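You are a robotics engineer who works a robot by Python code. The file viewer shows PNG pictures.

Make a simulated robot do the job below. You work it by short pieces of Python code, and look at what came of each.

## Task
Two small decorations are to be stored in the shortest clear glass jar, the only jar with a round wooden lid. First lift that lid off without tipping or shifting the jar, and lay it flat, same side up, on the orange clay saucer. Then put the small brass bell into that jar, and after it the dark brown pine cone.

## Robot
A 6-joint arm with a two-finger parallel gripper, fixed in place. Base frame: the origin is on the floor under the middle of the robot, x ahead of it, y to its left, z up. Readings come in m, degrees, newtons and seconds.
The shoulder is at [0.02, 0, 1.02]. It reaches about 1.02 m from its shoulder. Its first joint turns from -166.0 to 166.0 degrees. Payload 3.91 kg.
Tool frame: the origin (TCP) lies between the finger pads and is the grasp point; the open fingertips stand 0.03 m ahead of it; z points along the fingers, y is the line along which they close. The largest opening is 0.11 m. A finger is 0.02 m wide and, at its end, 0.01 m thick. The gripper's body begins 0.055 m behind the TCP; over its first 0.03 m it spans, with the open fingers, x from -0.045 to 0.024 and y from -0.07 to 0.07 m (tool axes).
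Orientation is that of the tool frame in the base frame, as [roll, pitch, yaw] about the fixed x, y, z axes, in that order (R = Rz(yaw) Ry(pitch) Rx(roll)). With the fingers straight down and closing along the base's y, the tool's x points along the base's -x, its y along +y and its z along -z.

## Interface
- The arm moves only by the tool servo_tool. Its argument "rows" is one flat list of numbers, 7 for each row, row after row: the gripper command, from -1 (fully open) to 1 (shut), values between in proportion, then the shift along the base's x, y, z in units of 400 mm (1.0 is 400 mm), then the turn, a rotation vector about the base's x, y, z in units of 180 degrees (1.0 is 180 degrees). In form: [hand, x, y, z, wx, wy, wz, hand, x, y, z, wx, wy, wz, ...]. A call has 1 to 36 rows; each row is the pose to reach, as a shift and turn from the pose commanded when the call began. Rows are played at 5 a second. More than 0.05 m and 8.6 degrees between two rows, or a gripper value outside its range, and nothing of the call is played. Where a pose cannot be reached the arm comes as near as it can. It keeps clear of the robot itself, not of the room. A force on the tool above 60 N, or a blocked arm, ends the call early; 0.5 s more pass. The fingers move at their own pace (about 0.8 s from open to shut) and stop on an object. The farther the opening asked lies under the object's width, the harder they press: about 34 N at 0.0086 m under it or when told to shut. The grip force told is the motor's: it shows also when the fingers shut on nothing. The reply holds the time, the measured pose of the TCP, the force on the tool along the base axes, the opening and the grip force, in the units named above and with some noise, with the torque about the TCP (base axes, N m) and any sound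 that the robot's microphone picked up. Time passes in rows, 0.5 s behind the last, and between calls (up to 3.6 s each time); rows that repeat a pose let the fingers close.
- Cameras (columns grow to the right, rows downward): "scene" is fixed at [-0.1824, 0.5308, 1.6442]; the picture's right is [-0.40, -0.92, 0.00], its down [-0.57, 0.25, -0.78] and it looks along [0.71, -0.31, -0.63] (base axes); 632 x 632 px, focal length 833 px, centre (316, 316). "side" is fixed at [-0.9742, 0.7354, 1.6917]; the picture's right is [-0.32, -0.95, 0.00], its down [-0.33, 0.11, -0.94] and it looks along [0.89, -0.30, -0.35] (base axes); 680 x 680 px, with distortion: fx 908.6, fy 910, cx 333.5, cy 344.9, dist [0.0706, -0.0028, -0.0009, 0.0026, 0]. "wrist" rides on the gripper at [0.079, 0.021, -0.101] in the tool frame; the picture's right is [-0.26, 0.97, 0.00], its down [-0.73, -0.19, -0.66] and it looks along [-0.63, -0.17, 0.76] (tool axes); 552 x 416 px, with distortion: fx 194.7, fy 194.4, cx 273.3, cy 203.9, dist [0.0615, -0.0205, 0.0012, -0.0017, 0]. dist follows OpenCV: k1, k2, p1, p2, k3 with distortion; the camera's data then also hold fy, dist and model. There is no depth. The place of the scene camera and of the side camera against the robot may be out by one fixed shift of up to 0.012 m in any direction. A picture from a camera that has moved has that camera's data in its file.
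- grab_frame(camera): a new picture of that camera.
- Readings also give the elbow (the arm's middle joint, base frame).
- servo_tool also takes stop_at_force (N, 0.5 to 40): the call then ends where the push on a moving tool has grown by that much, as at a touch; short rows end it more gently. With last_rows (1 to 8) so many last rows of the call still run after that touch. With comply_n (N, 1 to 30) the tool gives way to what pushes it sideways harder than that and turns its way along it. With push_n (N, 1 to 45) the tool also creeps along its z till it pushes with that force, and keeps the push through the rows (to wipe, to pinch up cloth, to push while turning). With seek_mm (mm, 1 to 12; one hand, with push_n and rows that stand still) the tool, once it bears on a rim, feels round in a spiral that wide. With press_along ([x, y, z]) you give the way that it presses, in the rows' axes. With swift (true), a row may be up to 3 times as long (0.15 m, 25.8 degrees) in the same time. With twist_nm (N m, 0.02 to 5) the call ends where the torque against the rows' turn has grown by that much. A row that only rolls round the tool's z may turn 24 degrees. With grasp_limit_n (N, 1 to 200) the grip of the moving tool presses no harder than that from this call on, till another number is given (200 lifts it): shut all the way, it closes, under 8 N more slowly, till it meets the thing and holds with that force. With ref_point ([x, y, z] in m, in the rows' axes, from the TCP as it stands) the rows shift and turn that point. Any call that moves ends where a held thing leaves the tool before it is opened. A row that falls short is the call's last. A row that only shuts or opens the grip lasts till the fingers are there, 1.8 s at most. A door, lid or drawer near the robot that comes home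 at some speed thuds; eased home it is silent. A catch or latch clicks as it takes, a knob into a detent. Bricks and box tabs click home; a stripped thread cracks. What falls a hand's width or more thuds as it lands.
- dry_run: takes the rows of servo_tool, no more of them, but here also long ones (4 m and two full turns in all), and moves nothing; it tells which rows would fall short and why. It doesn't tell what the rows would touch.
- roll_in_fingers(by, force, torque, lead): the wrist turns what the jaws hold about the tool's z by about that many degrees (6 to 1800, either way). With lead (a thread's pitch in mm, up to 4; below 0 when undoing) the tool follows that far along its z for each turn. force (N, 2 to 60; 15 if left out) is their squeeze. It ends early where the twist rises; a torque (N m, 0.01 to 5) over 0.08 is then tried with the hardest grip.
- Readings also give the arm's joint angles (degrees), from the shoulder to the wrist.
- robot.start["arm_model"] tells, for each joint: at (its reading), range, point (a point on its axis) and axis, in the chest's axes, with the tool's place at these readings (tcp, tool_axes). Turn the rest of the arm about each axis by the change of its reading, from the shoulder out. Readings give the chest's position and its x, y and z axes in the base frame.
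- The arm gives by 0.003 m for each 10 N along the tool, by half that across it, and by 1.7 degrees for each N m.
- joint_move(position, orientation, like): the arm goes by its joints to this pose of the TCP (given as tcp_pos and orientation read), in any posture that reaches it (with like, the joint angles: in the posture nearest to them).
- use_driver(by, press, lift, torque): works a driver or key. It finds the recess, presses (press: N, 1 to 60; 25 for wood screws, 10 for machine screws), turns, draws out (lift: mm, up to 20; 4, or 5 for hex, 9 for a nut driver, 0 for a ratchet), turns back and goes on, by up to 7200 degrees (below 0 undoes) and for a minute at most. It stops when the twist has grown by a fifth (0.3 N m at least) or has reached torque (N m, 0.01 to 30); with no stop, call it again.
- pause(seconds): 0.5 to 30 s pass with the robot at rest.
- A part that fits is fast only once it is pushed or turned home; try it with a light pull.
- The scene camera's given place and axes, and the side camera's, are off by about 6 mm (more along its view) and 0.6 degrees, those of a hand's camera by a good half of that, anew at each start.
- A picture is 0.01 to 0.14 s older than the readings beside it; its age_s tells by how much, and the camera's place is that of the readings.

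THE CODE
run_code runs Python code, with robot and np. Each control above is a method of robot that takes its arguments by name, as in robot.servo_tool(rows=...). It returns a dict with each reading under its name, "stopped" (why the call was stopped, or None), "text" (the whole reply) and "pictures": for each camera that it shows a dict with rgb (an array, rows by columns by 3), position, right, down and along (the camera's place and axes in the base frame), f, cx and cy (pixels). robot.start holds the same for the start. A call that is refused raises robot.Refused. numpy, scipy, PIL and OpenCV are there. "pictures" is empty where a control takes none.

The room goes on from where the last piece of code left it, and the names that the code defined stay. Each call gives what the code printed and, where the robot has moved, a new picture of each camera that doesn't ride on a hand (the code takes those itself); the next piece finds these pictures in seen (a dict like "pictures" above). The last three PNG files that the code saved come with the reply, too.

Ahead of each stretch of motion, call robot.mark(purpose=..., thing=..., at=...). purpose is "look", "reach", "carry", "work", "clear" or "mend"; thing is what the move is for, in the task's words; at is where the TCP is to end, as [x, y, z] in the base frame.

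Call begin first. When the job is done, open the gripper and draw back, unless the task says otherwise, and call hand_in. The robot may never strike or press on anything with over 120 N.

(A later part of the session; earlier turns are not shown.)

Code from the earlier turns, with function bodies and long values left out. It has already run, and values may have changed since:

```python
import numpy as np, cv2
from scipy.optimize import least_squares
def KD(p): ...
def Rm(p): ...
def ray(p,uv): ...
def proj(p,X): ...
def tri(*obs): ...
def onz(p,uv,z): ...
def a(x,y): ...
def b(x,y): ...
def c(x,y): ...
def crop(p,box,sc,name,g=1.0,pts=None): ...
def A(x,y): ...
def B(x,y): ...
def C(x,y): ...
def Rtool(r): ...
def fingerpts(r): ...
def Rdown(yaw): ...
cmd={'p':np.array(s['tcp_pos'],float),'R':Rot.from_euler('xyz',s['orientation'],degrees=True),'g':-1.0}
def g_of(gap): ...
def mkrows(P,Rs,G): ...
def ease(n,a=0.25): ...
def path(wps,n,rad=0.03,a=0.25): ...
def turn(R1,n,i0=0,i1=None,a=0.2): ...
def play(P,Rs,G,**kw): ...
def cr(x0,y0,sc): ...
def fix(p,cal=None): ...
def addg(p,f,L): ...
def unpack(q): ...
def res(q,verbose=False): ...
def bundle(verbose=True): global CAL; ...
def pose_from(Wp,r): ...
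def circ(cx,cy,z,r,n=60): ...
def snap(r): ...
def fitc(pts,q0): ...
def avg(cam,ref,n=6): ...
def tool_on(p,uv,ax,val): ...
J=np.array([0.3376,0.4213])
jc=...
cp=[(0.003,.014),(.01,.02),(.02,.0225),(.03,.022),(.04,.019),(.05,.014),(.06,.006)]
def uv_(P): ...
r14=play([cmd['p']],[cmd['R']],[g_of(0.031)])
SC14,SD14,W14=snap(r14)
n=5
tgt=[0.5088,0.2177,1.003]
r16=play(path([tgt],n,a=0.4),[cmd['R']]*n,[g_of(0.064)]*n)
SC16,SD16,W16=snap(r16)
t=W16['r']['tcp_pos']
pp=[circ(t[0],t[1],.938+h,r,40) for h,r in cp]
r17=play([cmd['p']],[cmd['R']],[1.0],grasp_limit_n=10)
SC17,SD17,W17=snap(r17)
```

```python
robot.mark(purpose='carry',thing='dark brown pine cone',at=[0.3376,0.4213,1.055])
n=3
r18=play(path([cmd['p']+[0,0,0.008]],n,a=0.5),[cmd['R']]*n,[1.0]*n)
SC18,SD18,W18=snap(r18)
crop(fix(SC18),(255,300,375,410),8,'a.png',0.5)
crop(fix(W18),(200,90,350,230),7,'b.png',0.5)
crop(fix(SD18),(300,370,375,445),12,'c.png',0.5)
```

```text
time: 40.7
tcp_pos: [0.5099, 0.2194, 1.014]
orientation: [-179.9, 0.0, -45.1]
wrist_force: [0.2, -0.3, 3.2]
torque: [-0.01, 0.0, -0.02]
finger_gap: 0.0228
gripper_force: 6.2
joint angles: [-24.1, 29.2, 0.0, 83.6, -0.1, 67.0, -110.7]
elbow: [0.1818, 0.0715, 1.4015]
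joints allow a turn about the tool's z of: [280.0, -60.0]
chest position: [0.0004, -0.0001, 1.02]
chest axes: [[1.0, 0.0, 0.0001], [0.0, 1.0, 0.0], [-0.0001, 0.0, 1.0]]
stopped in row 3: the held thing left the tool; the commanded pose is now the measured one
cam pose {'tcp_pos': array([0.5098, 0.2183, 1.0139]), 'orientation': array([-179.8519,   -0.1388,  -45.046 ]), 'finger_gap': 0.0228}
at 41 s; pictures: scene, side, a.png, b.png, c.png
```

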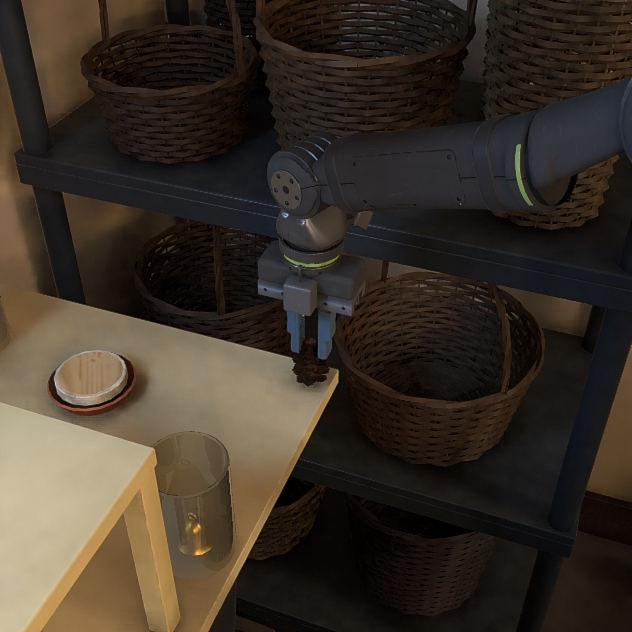

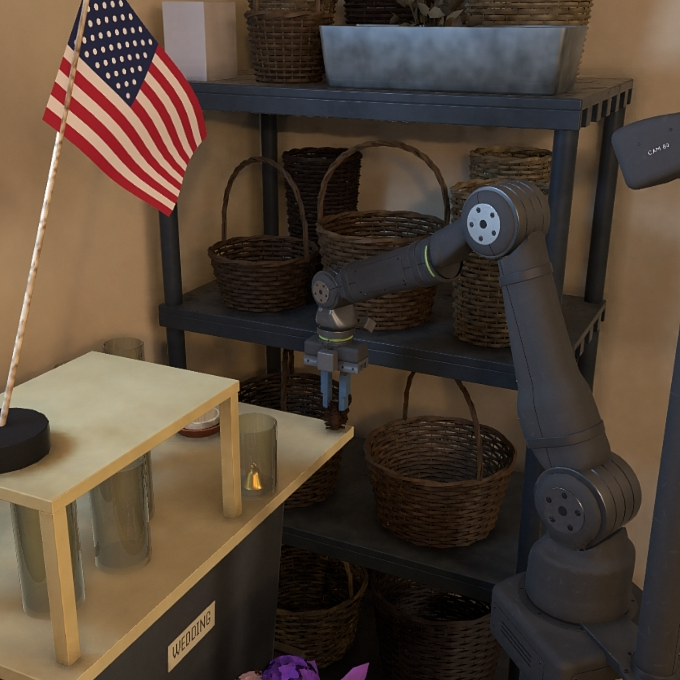

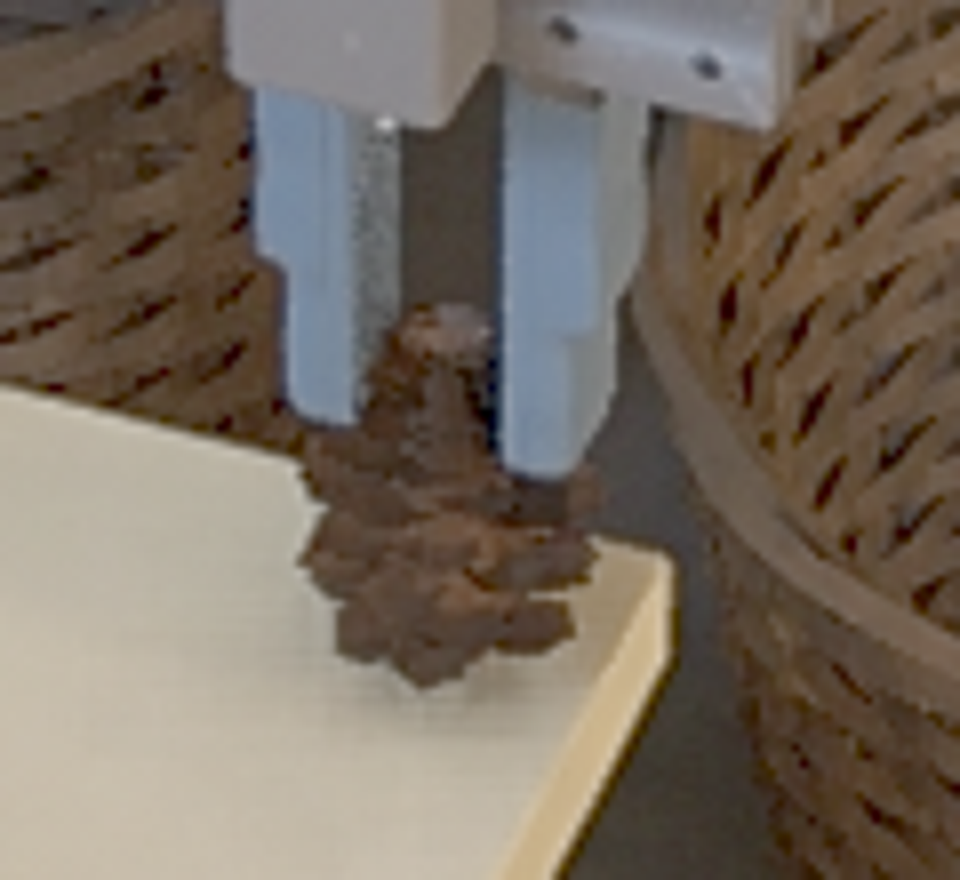

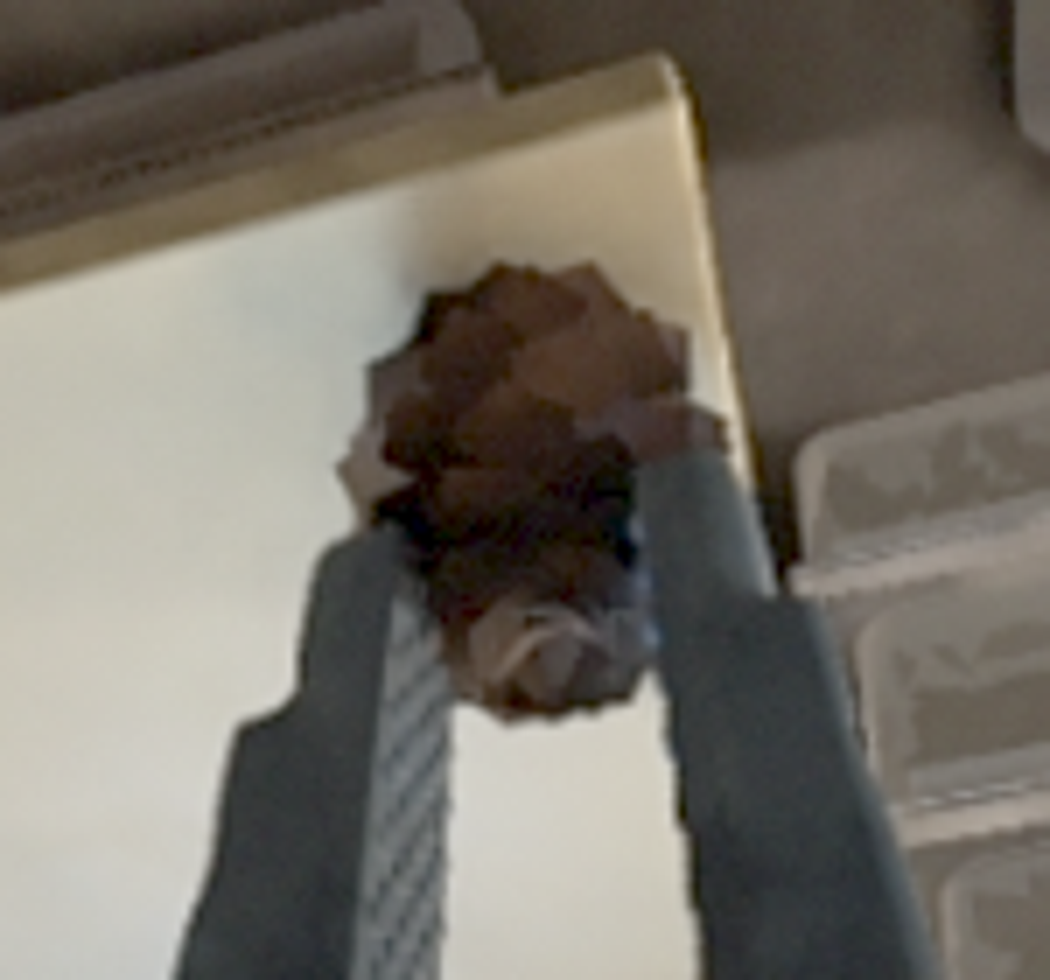

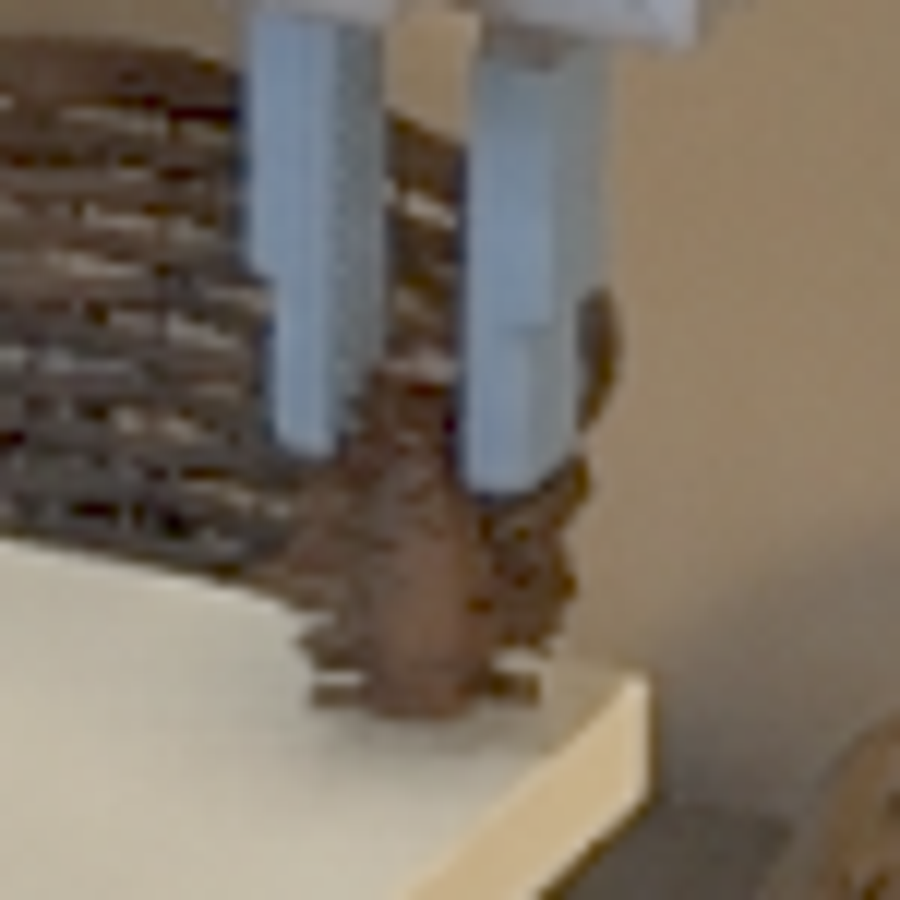

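```python
cmd['p']=np.array([0.5099,0.2190,1.0138]);cmd['R']=Rdown(-45)
tgt=np.array([0.5096,0.2186,0.9815])
robot.mark(purpose='mend',thing='dark brown pine cone',at=[float(x) for x in tgt])
r19=play([cmd['p']],[cmd['R']],[g_of(0.058)])
SC19,SD19,W19=snap(r19)
crop(fix(W19),(200,90,350,230),5,'c.png',0.5)
dd=np.abs(SC19['rgb'][368:388,295:330].astype(int)-SC18['rgb'][368:388,295:330]).mean();print('diff',dd)
if r19['finger_gap']>0.054 and dd<12:
    n=4
    r20=play(path([tgt],n,a=0.4),[cmd['R']]*n,[g_of(0.058)]*n)
    SC20,SD20,W20=snap(r20)
    t=W20['r']['tcp_pos']
    pp=[circ(t[0],t[1],.938+h,r,40) for h,r in cp]
    crop(fix(SC20),(255,300,375,410),8,'a.png',0.5,pp)
    crop(fix(W20),(200,100,350,240),7,'b.png',0.5,pp)
```

```text
time: 41.5
tcp_pos: [0.5092, 0.2196, 1.0117]
orientation: [-179.9, 0.0, -45.1]
wrist_force: [0.1, -0.1, 0.1]
mean force: [-0.19, -0.01, 1.59]
torque: [0.03, 0.03, 0.01]
finger_gap: 0.0574
gripper_force: 0.2
joint angles: [-24.1, 29.2, 0.0, 83.7, -0.1, 66.8, -110.7]
elbow: [0.1818, 0.0715, 1.4015]
joints allow a turn about the tool's z of: [280.0, -60.0]
chest position: [0.0005, -0.0001, 1.02]
chest axes: [[1.0, 0.0, 0.0], [0.0, 1.0, 0.0], [0.0, 0.0, 1.0]]
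cam pose {'tcp_pos': array([0.5104, 0.2191, 1.0132]), 'orientation': array([-179.8547,   -0.0757,  -45.061 ]), 'finger_gap': 0.0574}
diff 1.5571428571428572
time: 42.8
tcp_pos: [0.5083, 0.2198, 0.9803]
orientation: [-179.9, 0.0, -45.1]
wrist_force: [0.2, -0.3, -0.2]
torque: [0.01, -0.01, -0.01]
finger_gap: 0.0574
gripper_force: 0.1
joint angles: [-24.1, 31.3, 0.0, 85.9, -0.1, 62.6, -110.7]
elbow: [0.1939, 0.0792, 1.3941]
joints allow a turn about the tool's z of: [280.0, -60.0]
chest position: [0.0005, -0.0001, 1.02]
chest axes: [[1.0, 0.0, 0.0], [0.0, 1.0, 0.0], [0.0, 0.0, 1.0]]
cam pose {'tcp_pos': array([0.5099, 0.2186, 0.98  ]), 'orientation': array([-179.9045,   -0.1133,  -45.1496]), 'finger_gap': 0.0574}
at 43 s; pictures: scene, side, c.png, a.png, b.png
```

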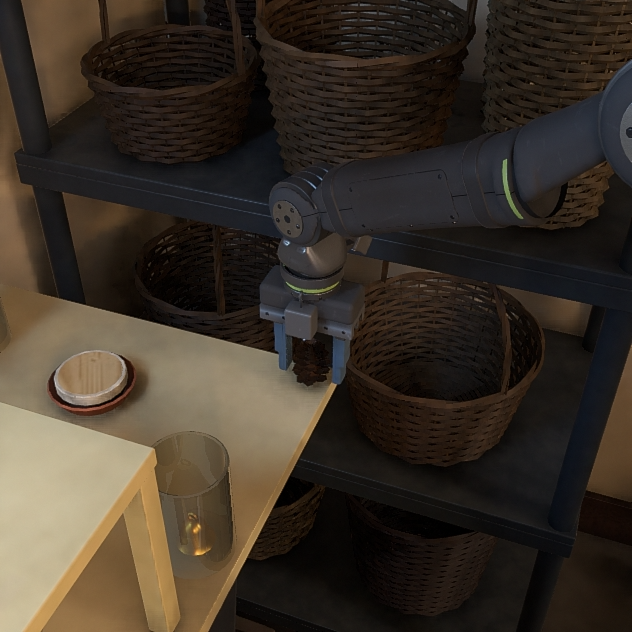

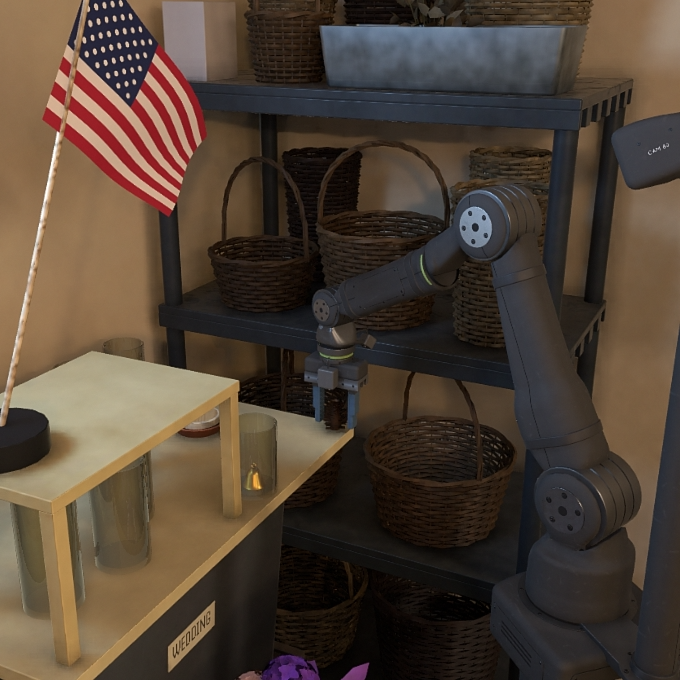

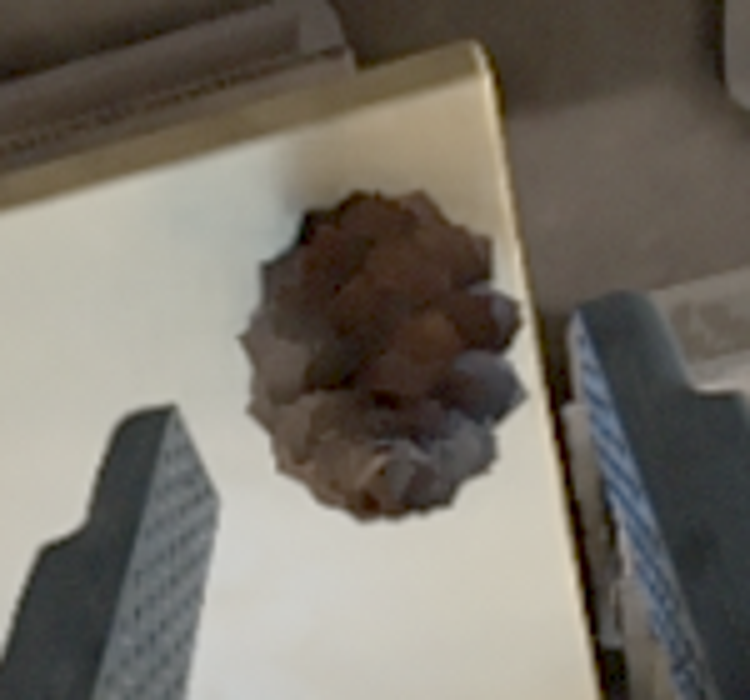

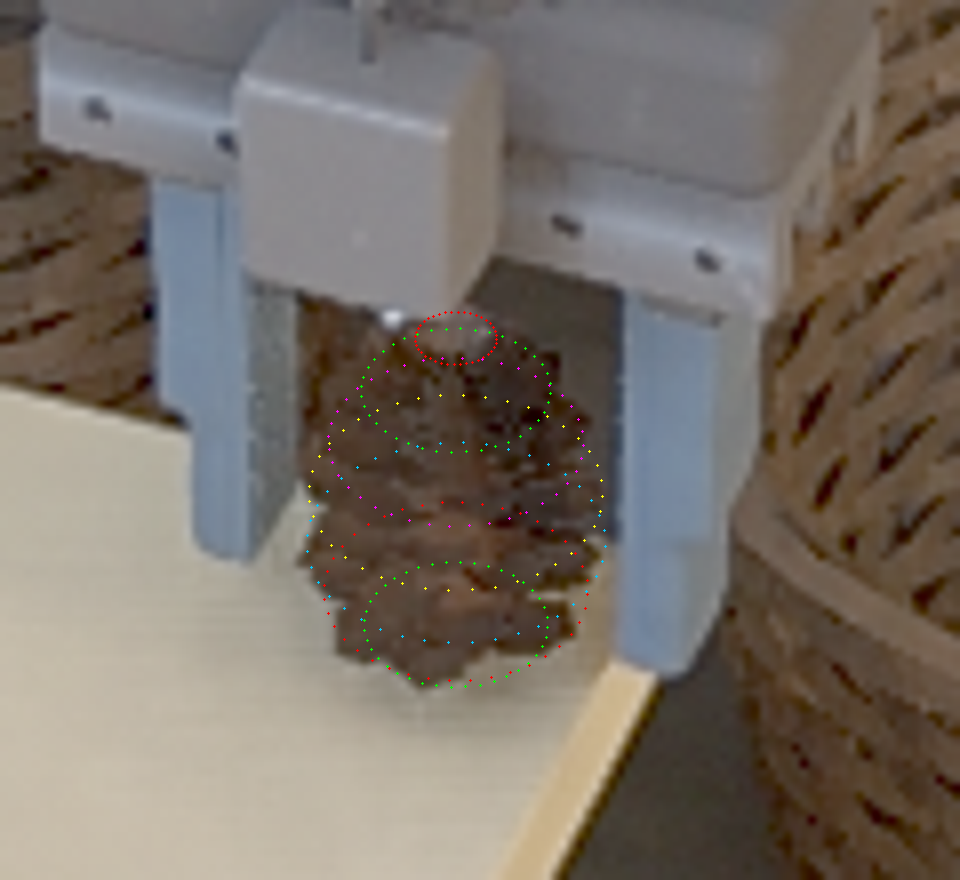

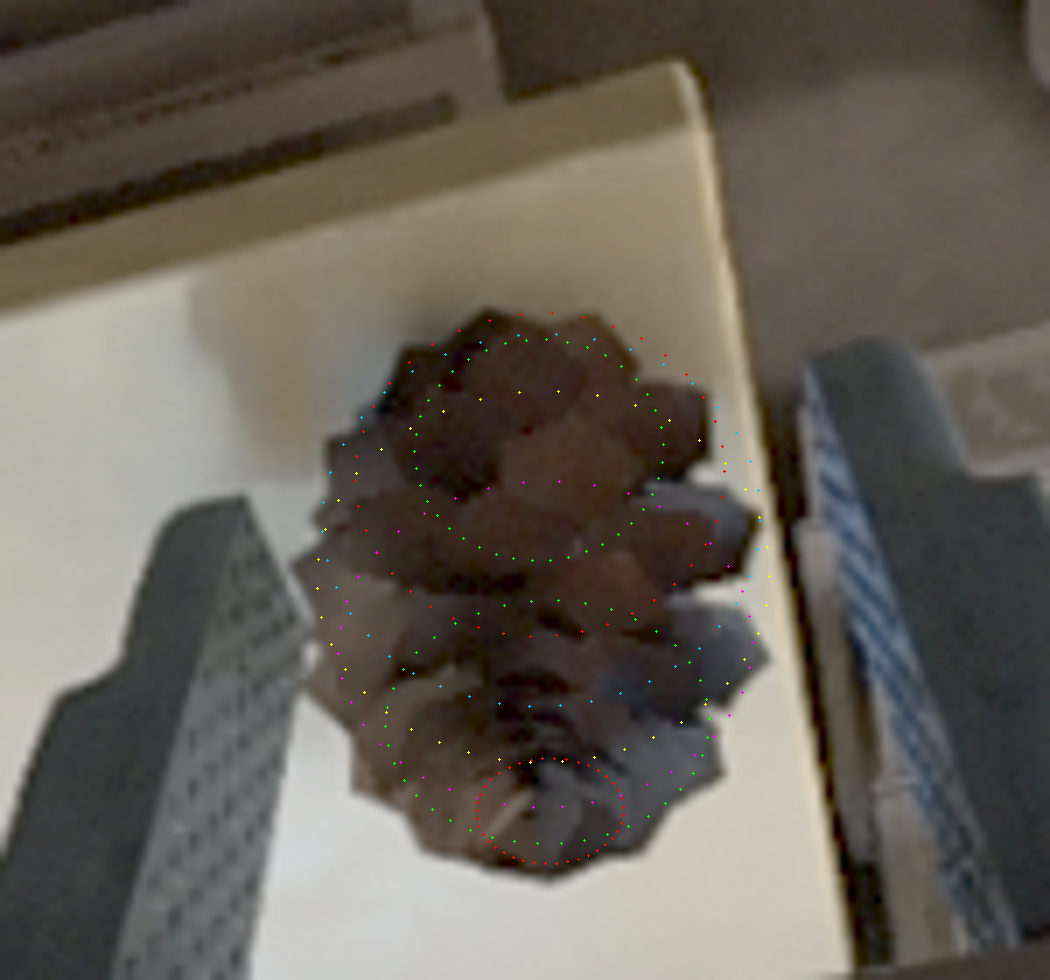

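```python
r21=play([cmd['p']],[cmd['R']],[1.0],grasp_limit_n=12)
SC21,SD21,W21=snap(r21)
crop(fix(W21),(200,100,350,240),5,'c.png',0.5)
if r21['finger_gap']>0.032 and abs(r21['wrist_force'][2])<1.5:
    robot.mark(purpose='carry',thing='dark brown pine cone',at=[0.3376,0.4213,1.062])
    n=3
    r22=play(path([cmd['p']+[0,0,0.012]],n,a=0.5),[cmd['R']]*n,[1.0]*n)
    SC22,SD22,W22=snap(r22)
    crop(fix(SC22),(255,300,375,410),8,'a.png',0.5)
    crop(fix(W22),(200,100,350,240),5,'b.png',0.5)
```

```text
time: 44.5
tcp_pos: [0.5084, 0.2198, 0.9804]
orientation: [-179.9, 0.0, -45.1]
wrist_force: [-0.3, -0.3, 0.5]
mean force: [-0.07, 0.06, -0.02]
torque: [-0.01, 0.01, 0.02]
finger_gap: 0.042
gripper_force: 10.4
joint angles: [-24.1, 31.3, 0.0, 85.9, -0.1, 62.6, -110.7]
elbow: [0.1974, 0.0779, 1.3951]
joints allow a turn about the tool's z of: [280.0, -60.0]
chest position: [0.0005, -0.0001, 1.02]
chest axes: [[1.0, 0.0, 0.0], [0.0, 1.0, 0.0], [0.0, 0.0, 1.0]]
cam pose {'tcp_pos': array([0.51  , 0.2187, 0.98  ]), 'orientation': array([-179.8848,   -0.1191,  -45.1465]), 'finger_gap': 0.042}
time: 45.4
tcp_pos: [0.509, 0.2177, 0.9923]
orientation: [-179.9, 0.0, -45.1]
wrist_force: [-0.5, 0.1, 0.5]
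torque: [-0.01, 0.0, 0.0]
finger_gap: 0.042
gripper_force: 10.5
joint angles: [-24.1, 30.5, 0.0, 85.2, -0.1, 64.1, -110.7]
elbow: [0.1919, 0.0751, 1.3951]
joints allow a turn about the tool's z of: [280.0, -60.0]
chest position: [0.0005, -0.0001, 1.02]
chest axes: [[1.0, 0.0, 0.0], [0.0, 1.0, 0.0], [0.0, 0.0, 1.0]]
cam pose {'tcp_pos': array([0.5103, 0.2191, 0.9918]), 'orientation': array([-179.801 ,   -0.1799,  -45.1198]), 'finger_gap': 0.042}
at 45 s; pictures: scene, side, c.png, a.png, b.png
```

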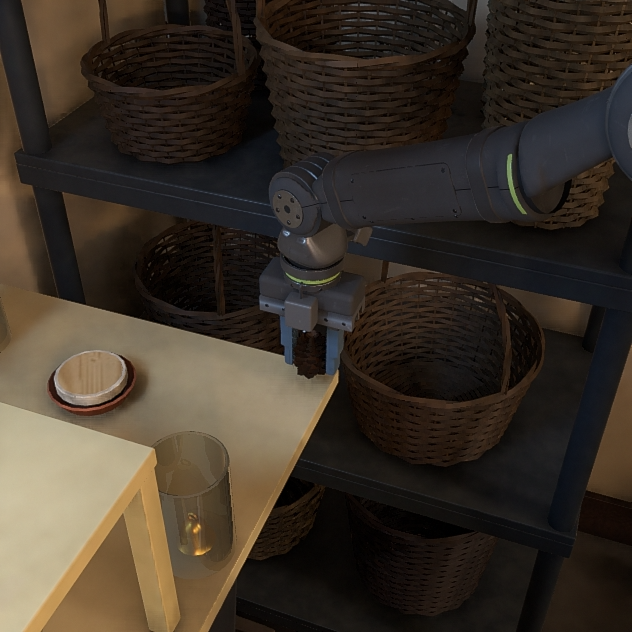

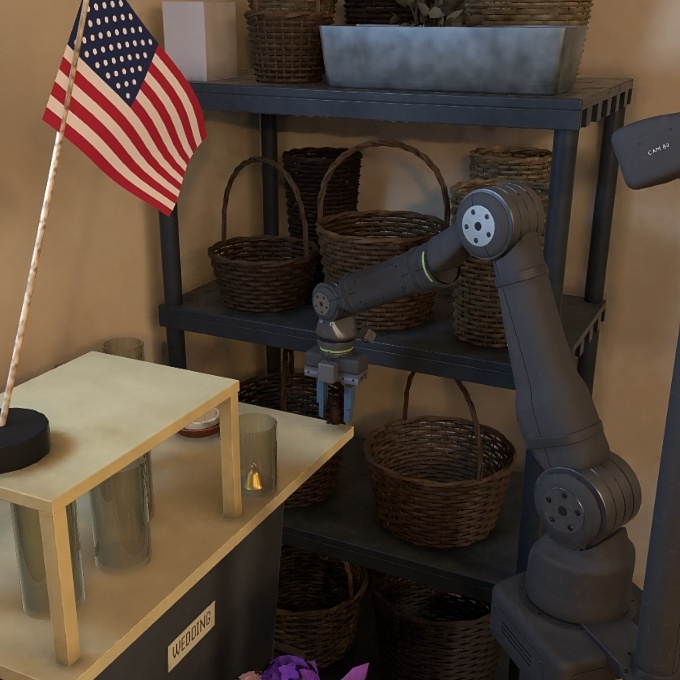

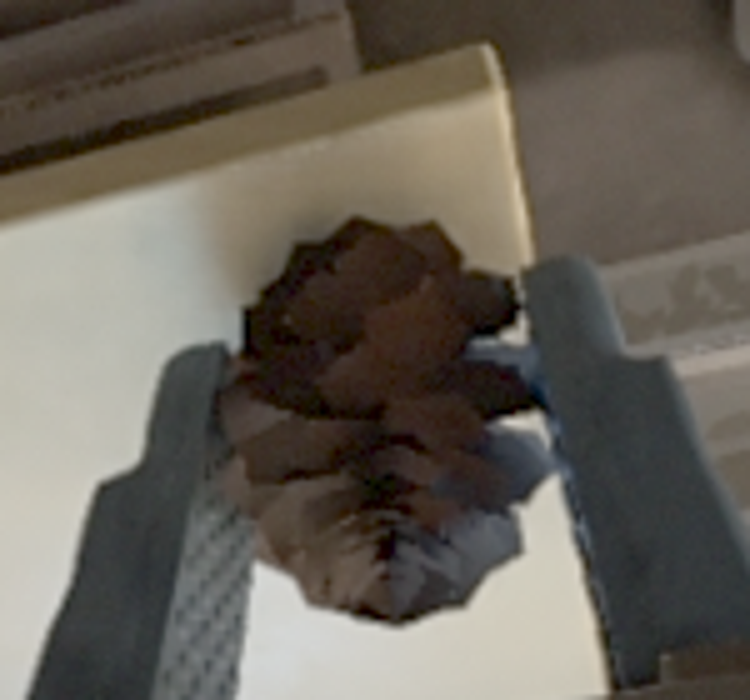

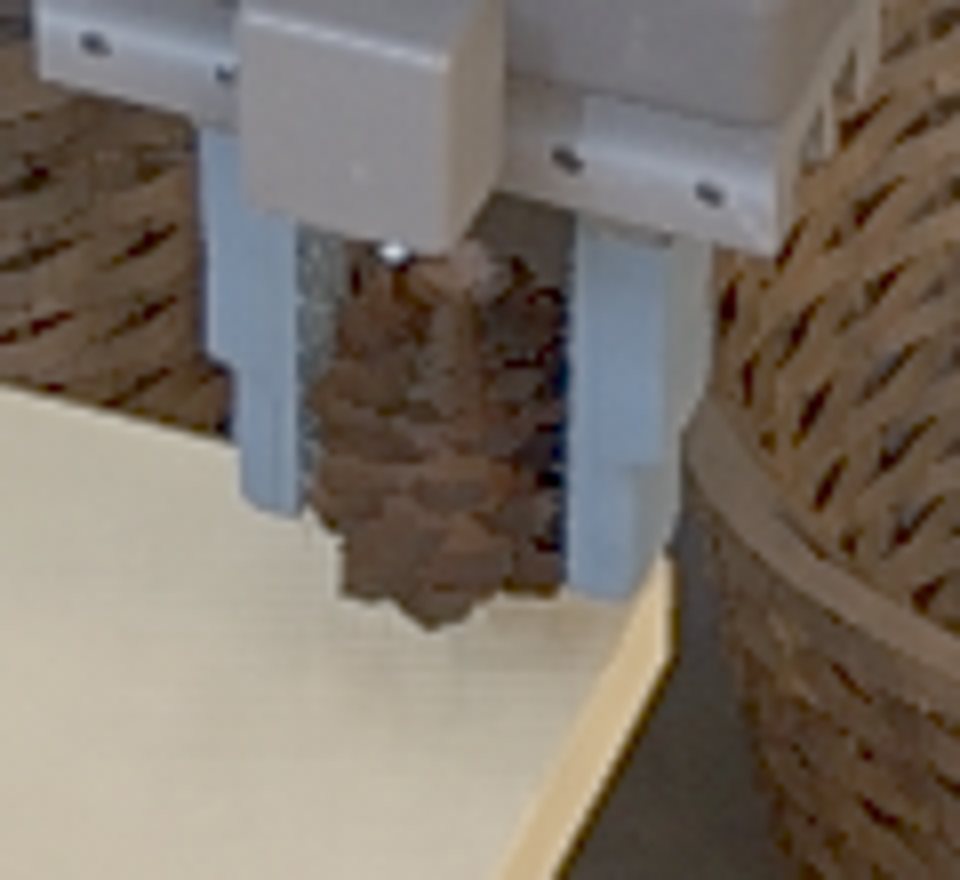

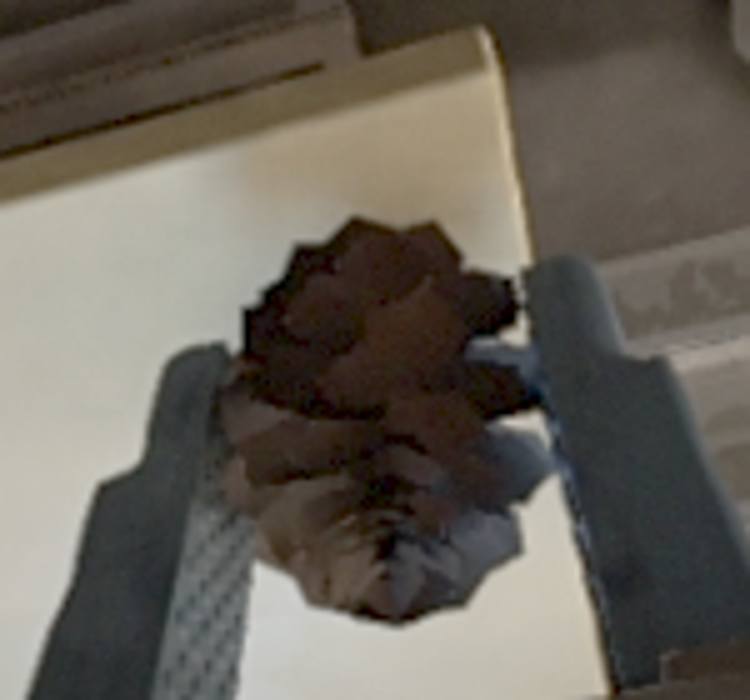

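```python
n=15;p0=cmd['p'].copy()
P=path([[p0[0]-0.02,p0[1]+0.03,1.137],[J[0],J[1],1.137],[J[0],J[1],1.11]],n,[0.11,0.025],a=0.35)
r23=play(P,[cmd['R']]*n,[1.0]*n)
SC23,SD23,W23=snap(r23)
crop(fix(SC23),(100,340,270,520),6,'a.png',0.7,jc)
crop(fix(W23),(190,90,360,230),7,'b.png',0.7,jc)
crop(fix(SD23),(205,330,305,450),8,'c.png',0.7,jc)
```

```text
time: 48.8
tcp_pos: [0.3378, 0.4211, 1.1094]
orientation: [-179.9, -0.1, -45.1]
wrist_force: [-0.5, -0.1, 0.3]
torque: [0.01, 0.0, -0.02]
finger_gap: 0.042
gripper_force: 10.2
joint angles: [-53.0, 23.3, 0.0, 77.3, -0.2, 79.1, -81.8]
elbow: [0.1019, 0.1089, 1.4173]
joints allow a turn about the tool's z of: [250.0, -90.0]
chest position: [0.0005, -0.0001, 1.02]
chest axes: [[1.0, 0.0, -0.0001], [0.0, 1.0, 0.0], [0.0001, 0.0, 1.0]]
cam pose {'tcp_pos': array([0.3377, 0.4202, 1.108 ]), 'orientation': array([-179.8721,   -0.1646,  -45.1008]), 'finger_gap': 0.042}
at 49 s; pictures: scene, side, a.png, b.png, c.png
```

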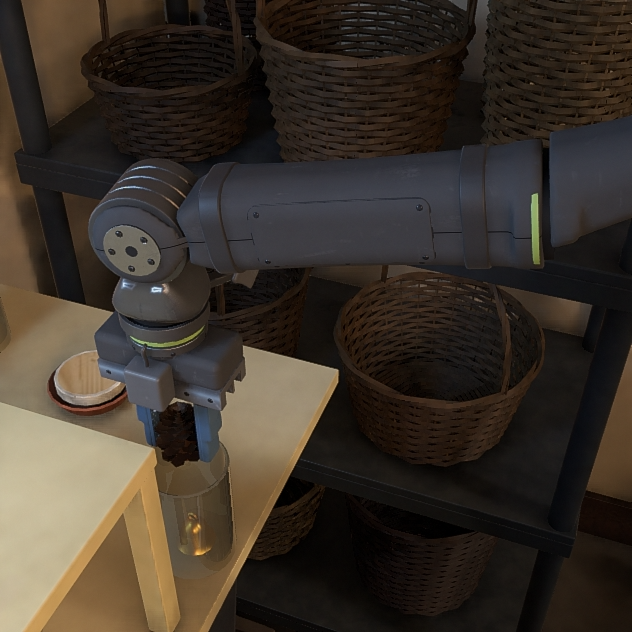

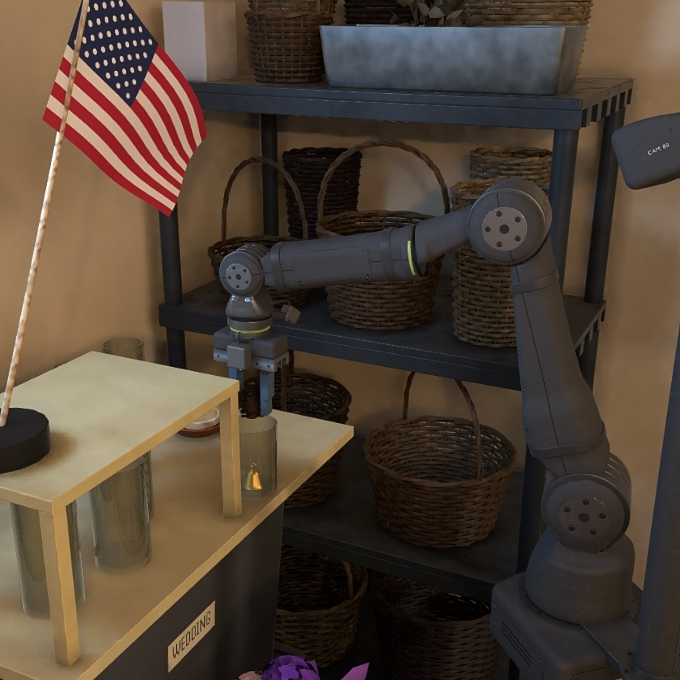

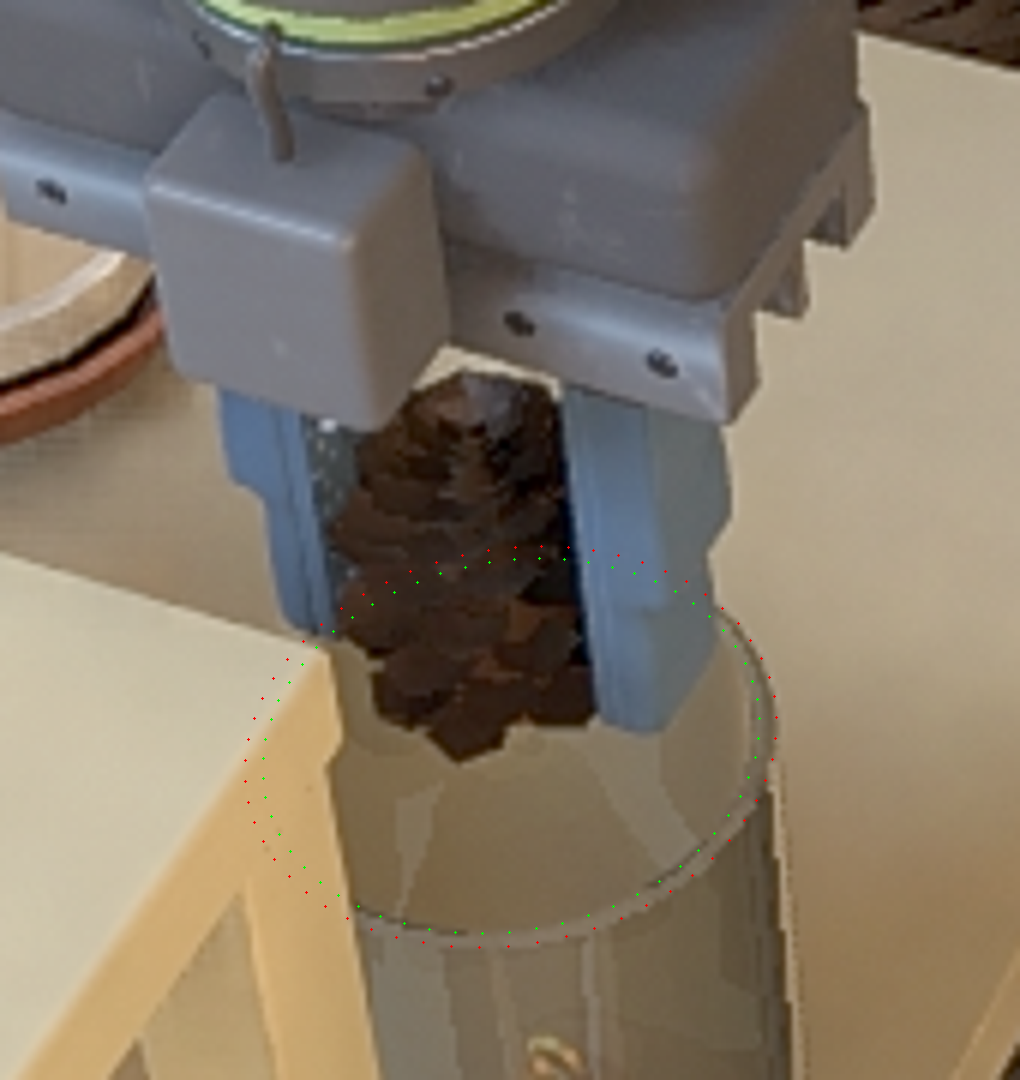

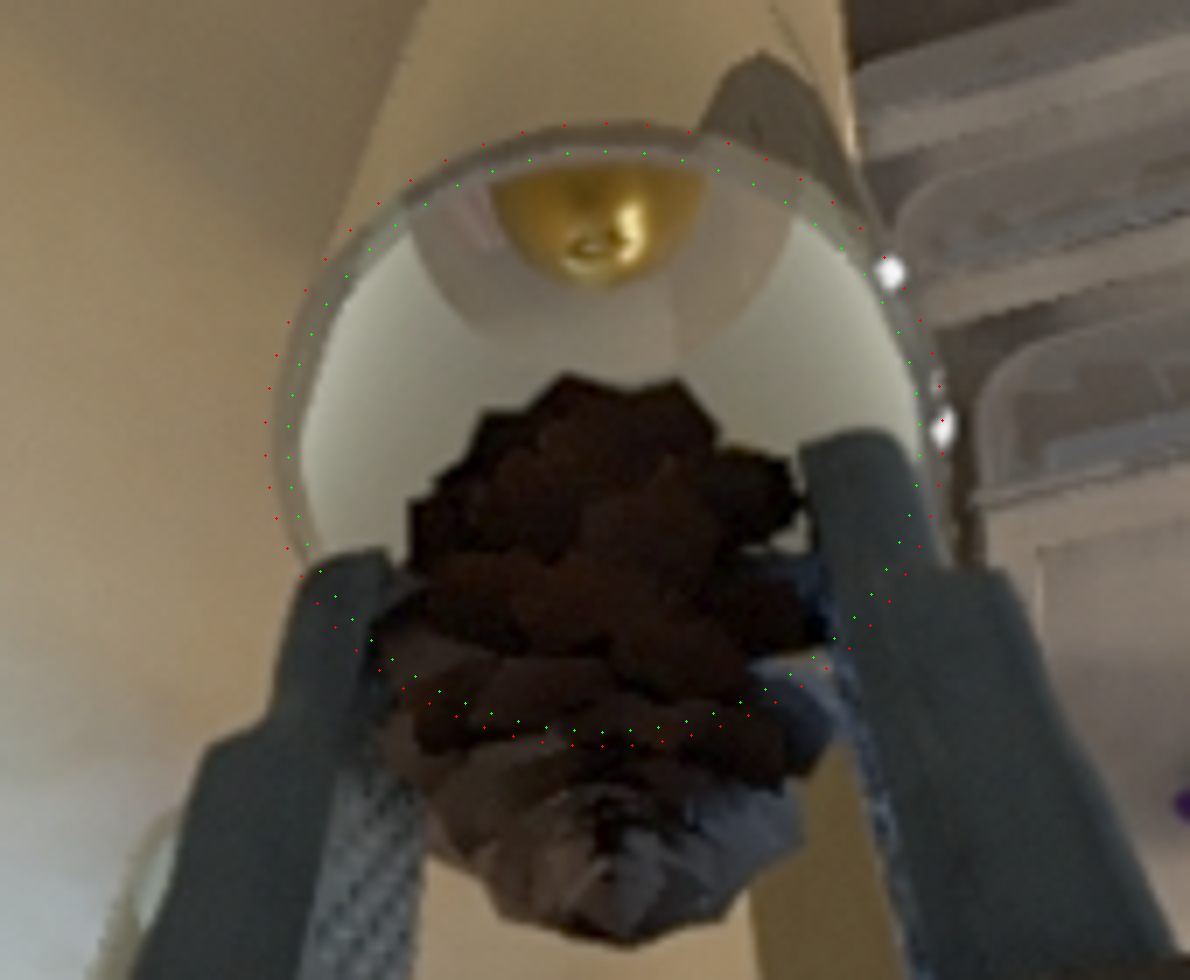

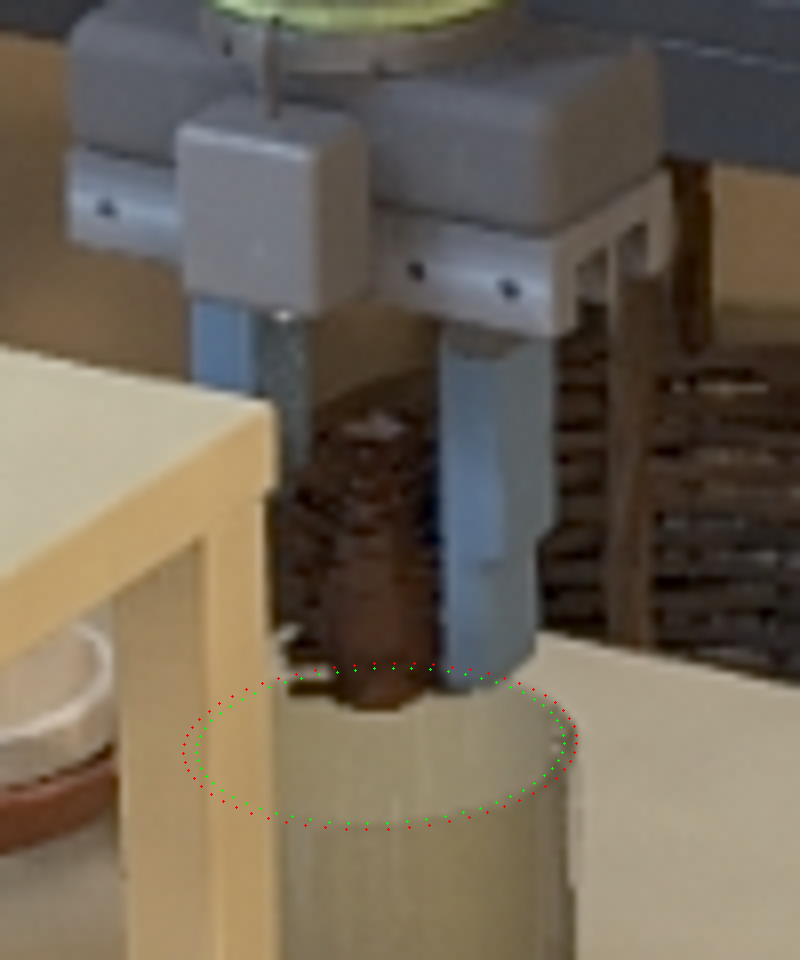

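```python
fa=cr(190,90,7)
outer=[(295,555),(273,460),(285,360),(320,275),(385,200),(470,148),(600,120),(700,133),(780,165),(850,220),(905,290),(945,390),(950,470)]
inner=[(320,550),(300,460),(315,370),(350,295),(410,230),(490,183),(600,162),(705,175),(790,215),(860,285),(900,360),(917,440)]
for zr in (0.048,0.050,0.052):
    for U in (outer,inner):
        P=np.array([tool_on(W23,fa(*u),2,zr) for u in U]);print(zr,least_squares(lambda q:np.hypot(P[:,0]-q[0],P[:,1]-q[1])-q[2],[0,0,.04]).x)
for u in [(385,548),(300,580),(268,725),(208,748),(802,447),(900,445),(948,568),(1003,572)]:print(tool_on(W23,fa(*u),0,.01))
# hand position from the fixed cameras
gg=[.0233,.046,.0253,-.0649]
obs=[(SC23,cr(100,340,6),[((-1,-1,1),(52,191)),((-1,1,2),(519,323)),((-1,1,1),(661,363))]),(SD23,cr(205,330,8),[((-1,-1,1),(106,208)),((-1,1,2),(417,271)),((-1,1,1),(510,288))])]
R=Rtool(r23)
f=lambda t:np.concatenate([proj(fix(p),R@[k[0]*gg[0],k[1]*gg[k[2]],gg[3]]+np.r_[t,1.1085])[0]-g(*u) for p,g,L_ in obs for k,u in L_])
print(least_squares(f,[.337,.421]).x,J)
```

```text
0.048 [-0.0001  0.0003  0.0391]
0.048 [-0.0001  0.0001  0.0356]
0.05 [-0.0011  0.      0.0396]
0.05 [-0.0012 -0.0002  0.0361]
0.052 [-0.0022 -0.0002  0.0402]
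0.052 [-0.0022 -0.0004  0.0366]
[ 0.01   -0.0216  0.0275]
[ 0.01   -0.0307  0.0251]
[ 0.01   -0.0298  0.0004]
[ 0.01   -0.0353 -0.0011]
[0.01   0.0221 0.0274]
[0.01   0.031  0.0231]
[0.01   0.0311 0.0011]
[ 0.01    0.035  -0.0012]
[0.3382 0.4208] [0.3376 0.4213]
at 49 s; pictures: none, as the robot has not moved
```

```python
n=6;tgt=cmd['p']+[-0.0006,0.0006,-0.046]
r24=play(path([tgt],n,a=0.25),[cmd['R']]*n,[1.0]*n,stop_at_force=2.5)
SC24,SD24,W24=snap(r24)
crop(fix(SC24),(100,380,270,590),5,'a.png',0.7,jc)
crop(fix(W24),(190,90,360,250),7,'b.png',0.7)
crop(fix(SD24),(205,360,305,510),7,'c.png',0.7)
```

```text
time: 51.1
tcp_pos: [0.3371, 0.421, 1.0607]
orientation: [-179.9, 0.0, -45.1]
wrist_force: [1.4, 0.1, -0.1]
torque: [-0.01, 0.0, -0.03]
finger_gap: 0.0419
gripper_force: 9.4
joint angles: [-53.2, 25.4, 0.0, 81.6, -0.2, 72.8, -81.6]
elbow: [0.1139, 0.1252, 1.4128]
joints allow a turn about the tool's z of: [250.0, -90.0]
chest position: [0.0005, -0.0001, 1.02]
chest axes: [[1.0, 0.0, 0.0], [0.0, 1.0, 0.0], [0.0, 0.0, 1.0]]
cam pose {'tcp_pos': array([0.3358, 0.4212, 1.062 ]), 'orientation': array([-179.8705,   -0.1687,  -45.1187]), 'finger_gap': 0.0419}
at 51 s; pictures: scene, side, a.png, b.png, c.png
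```

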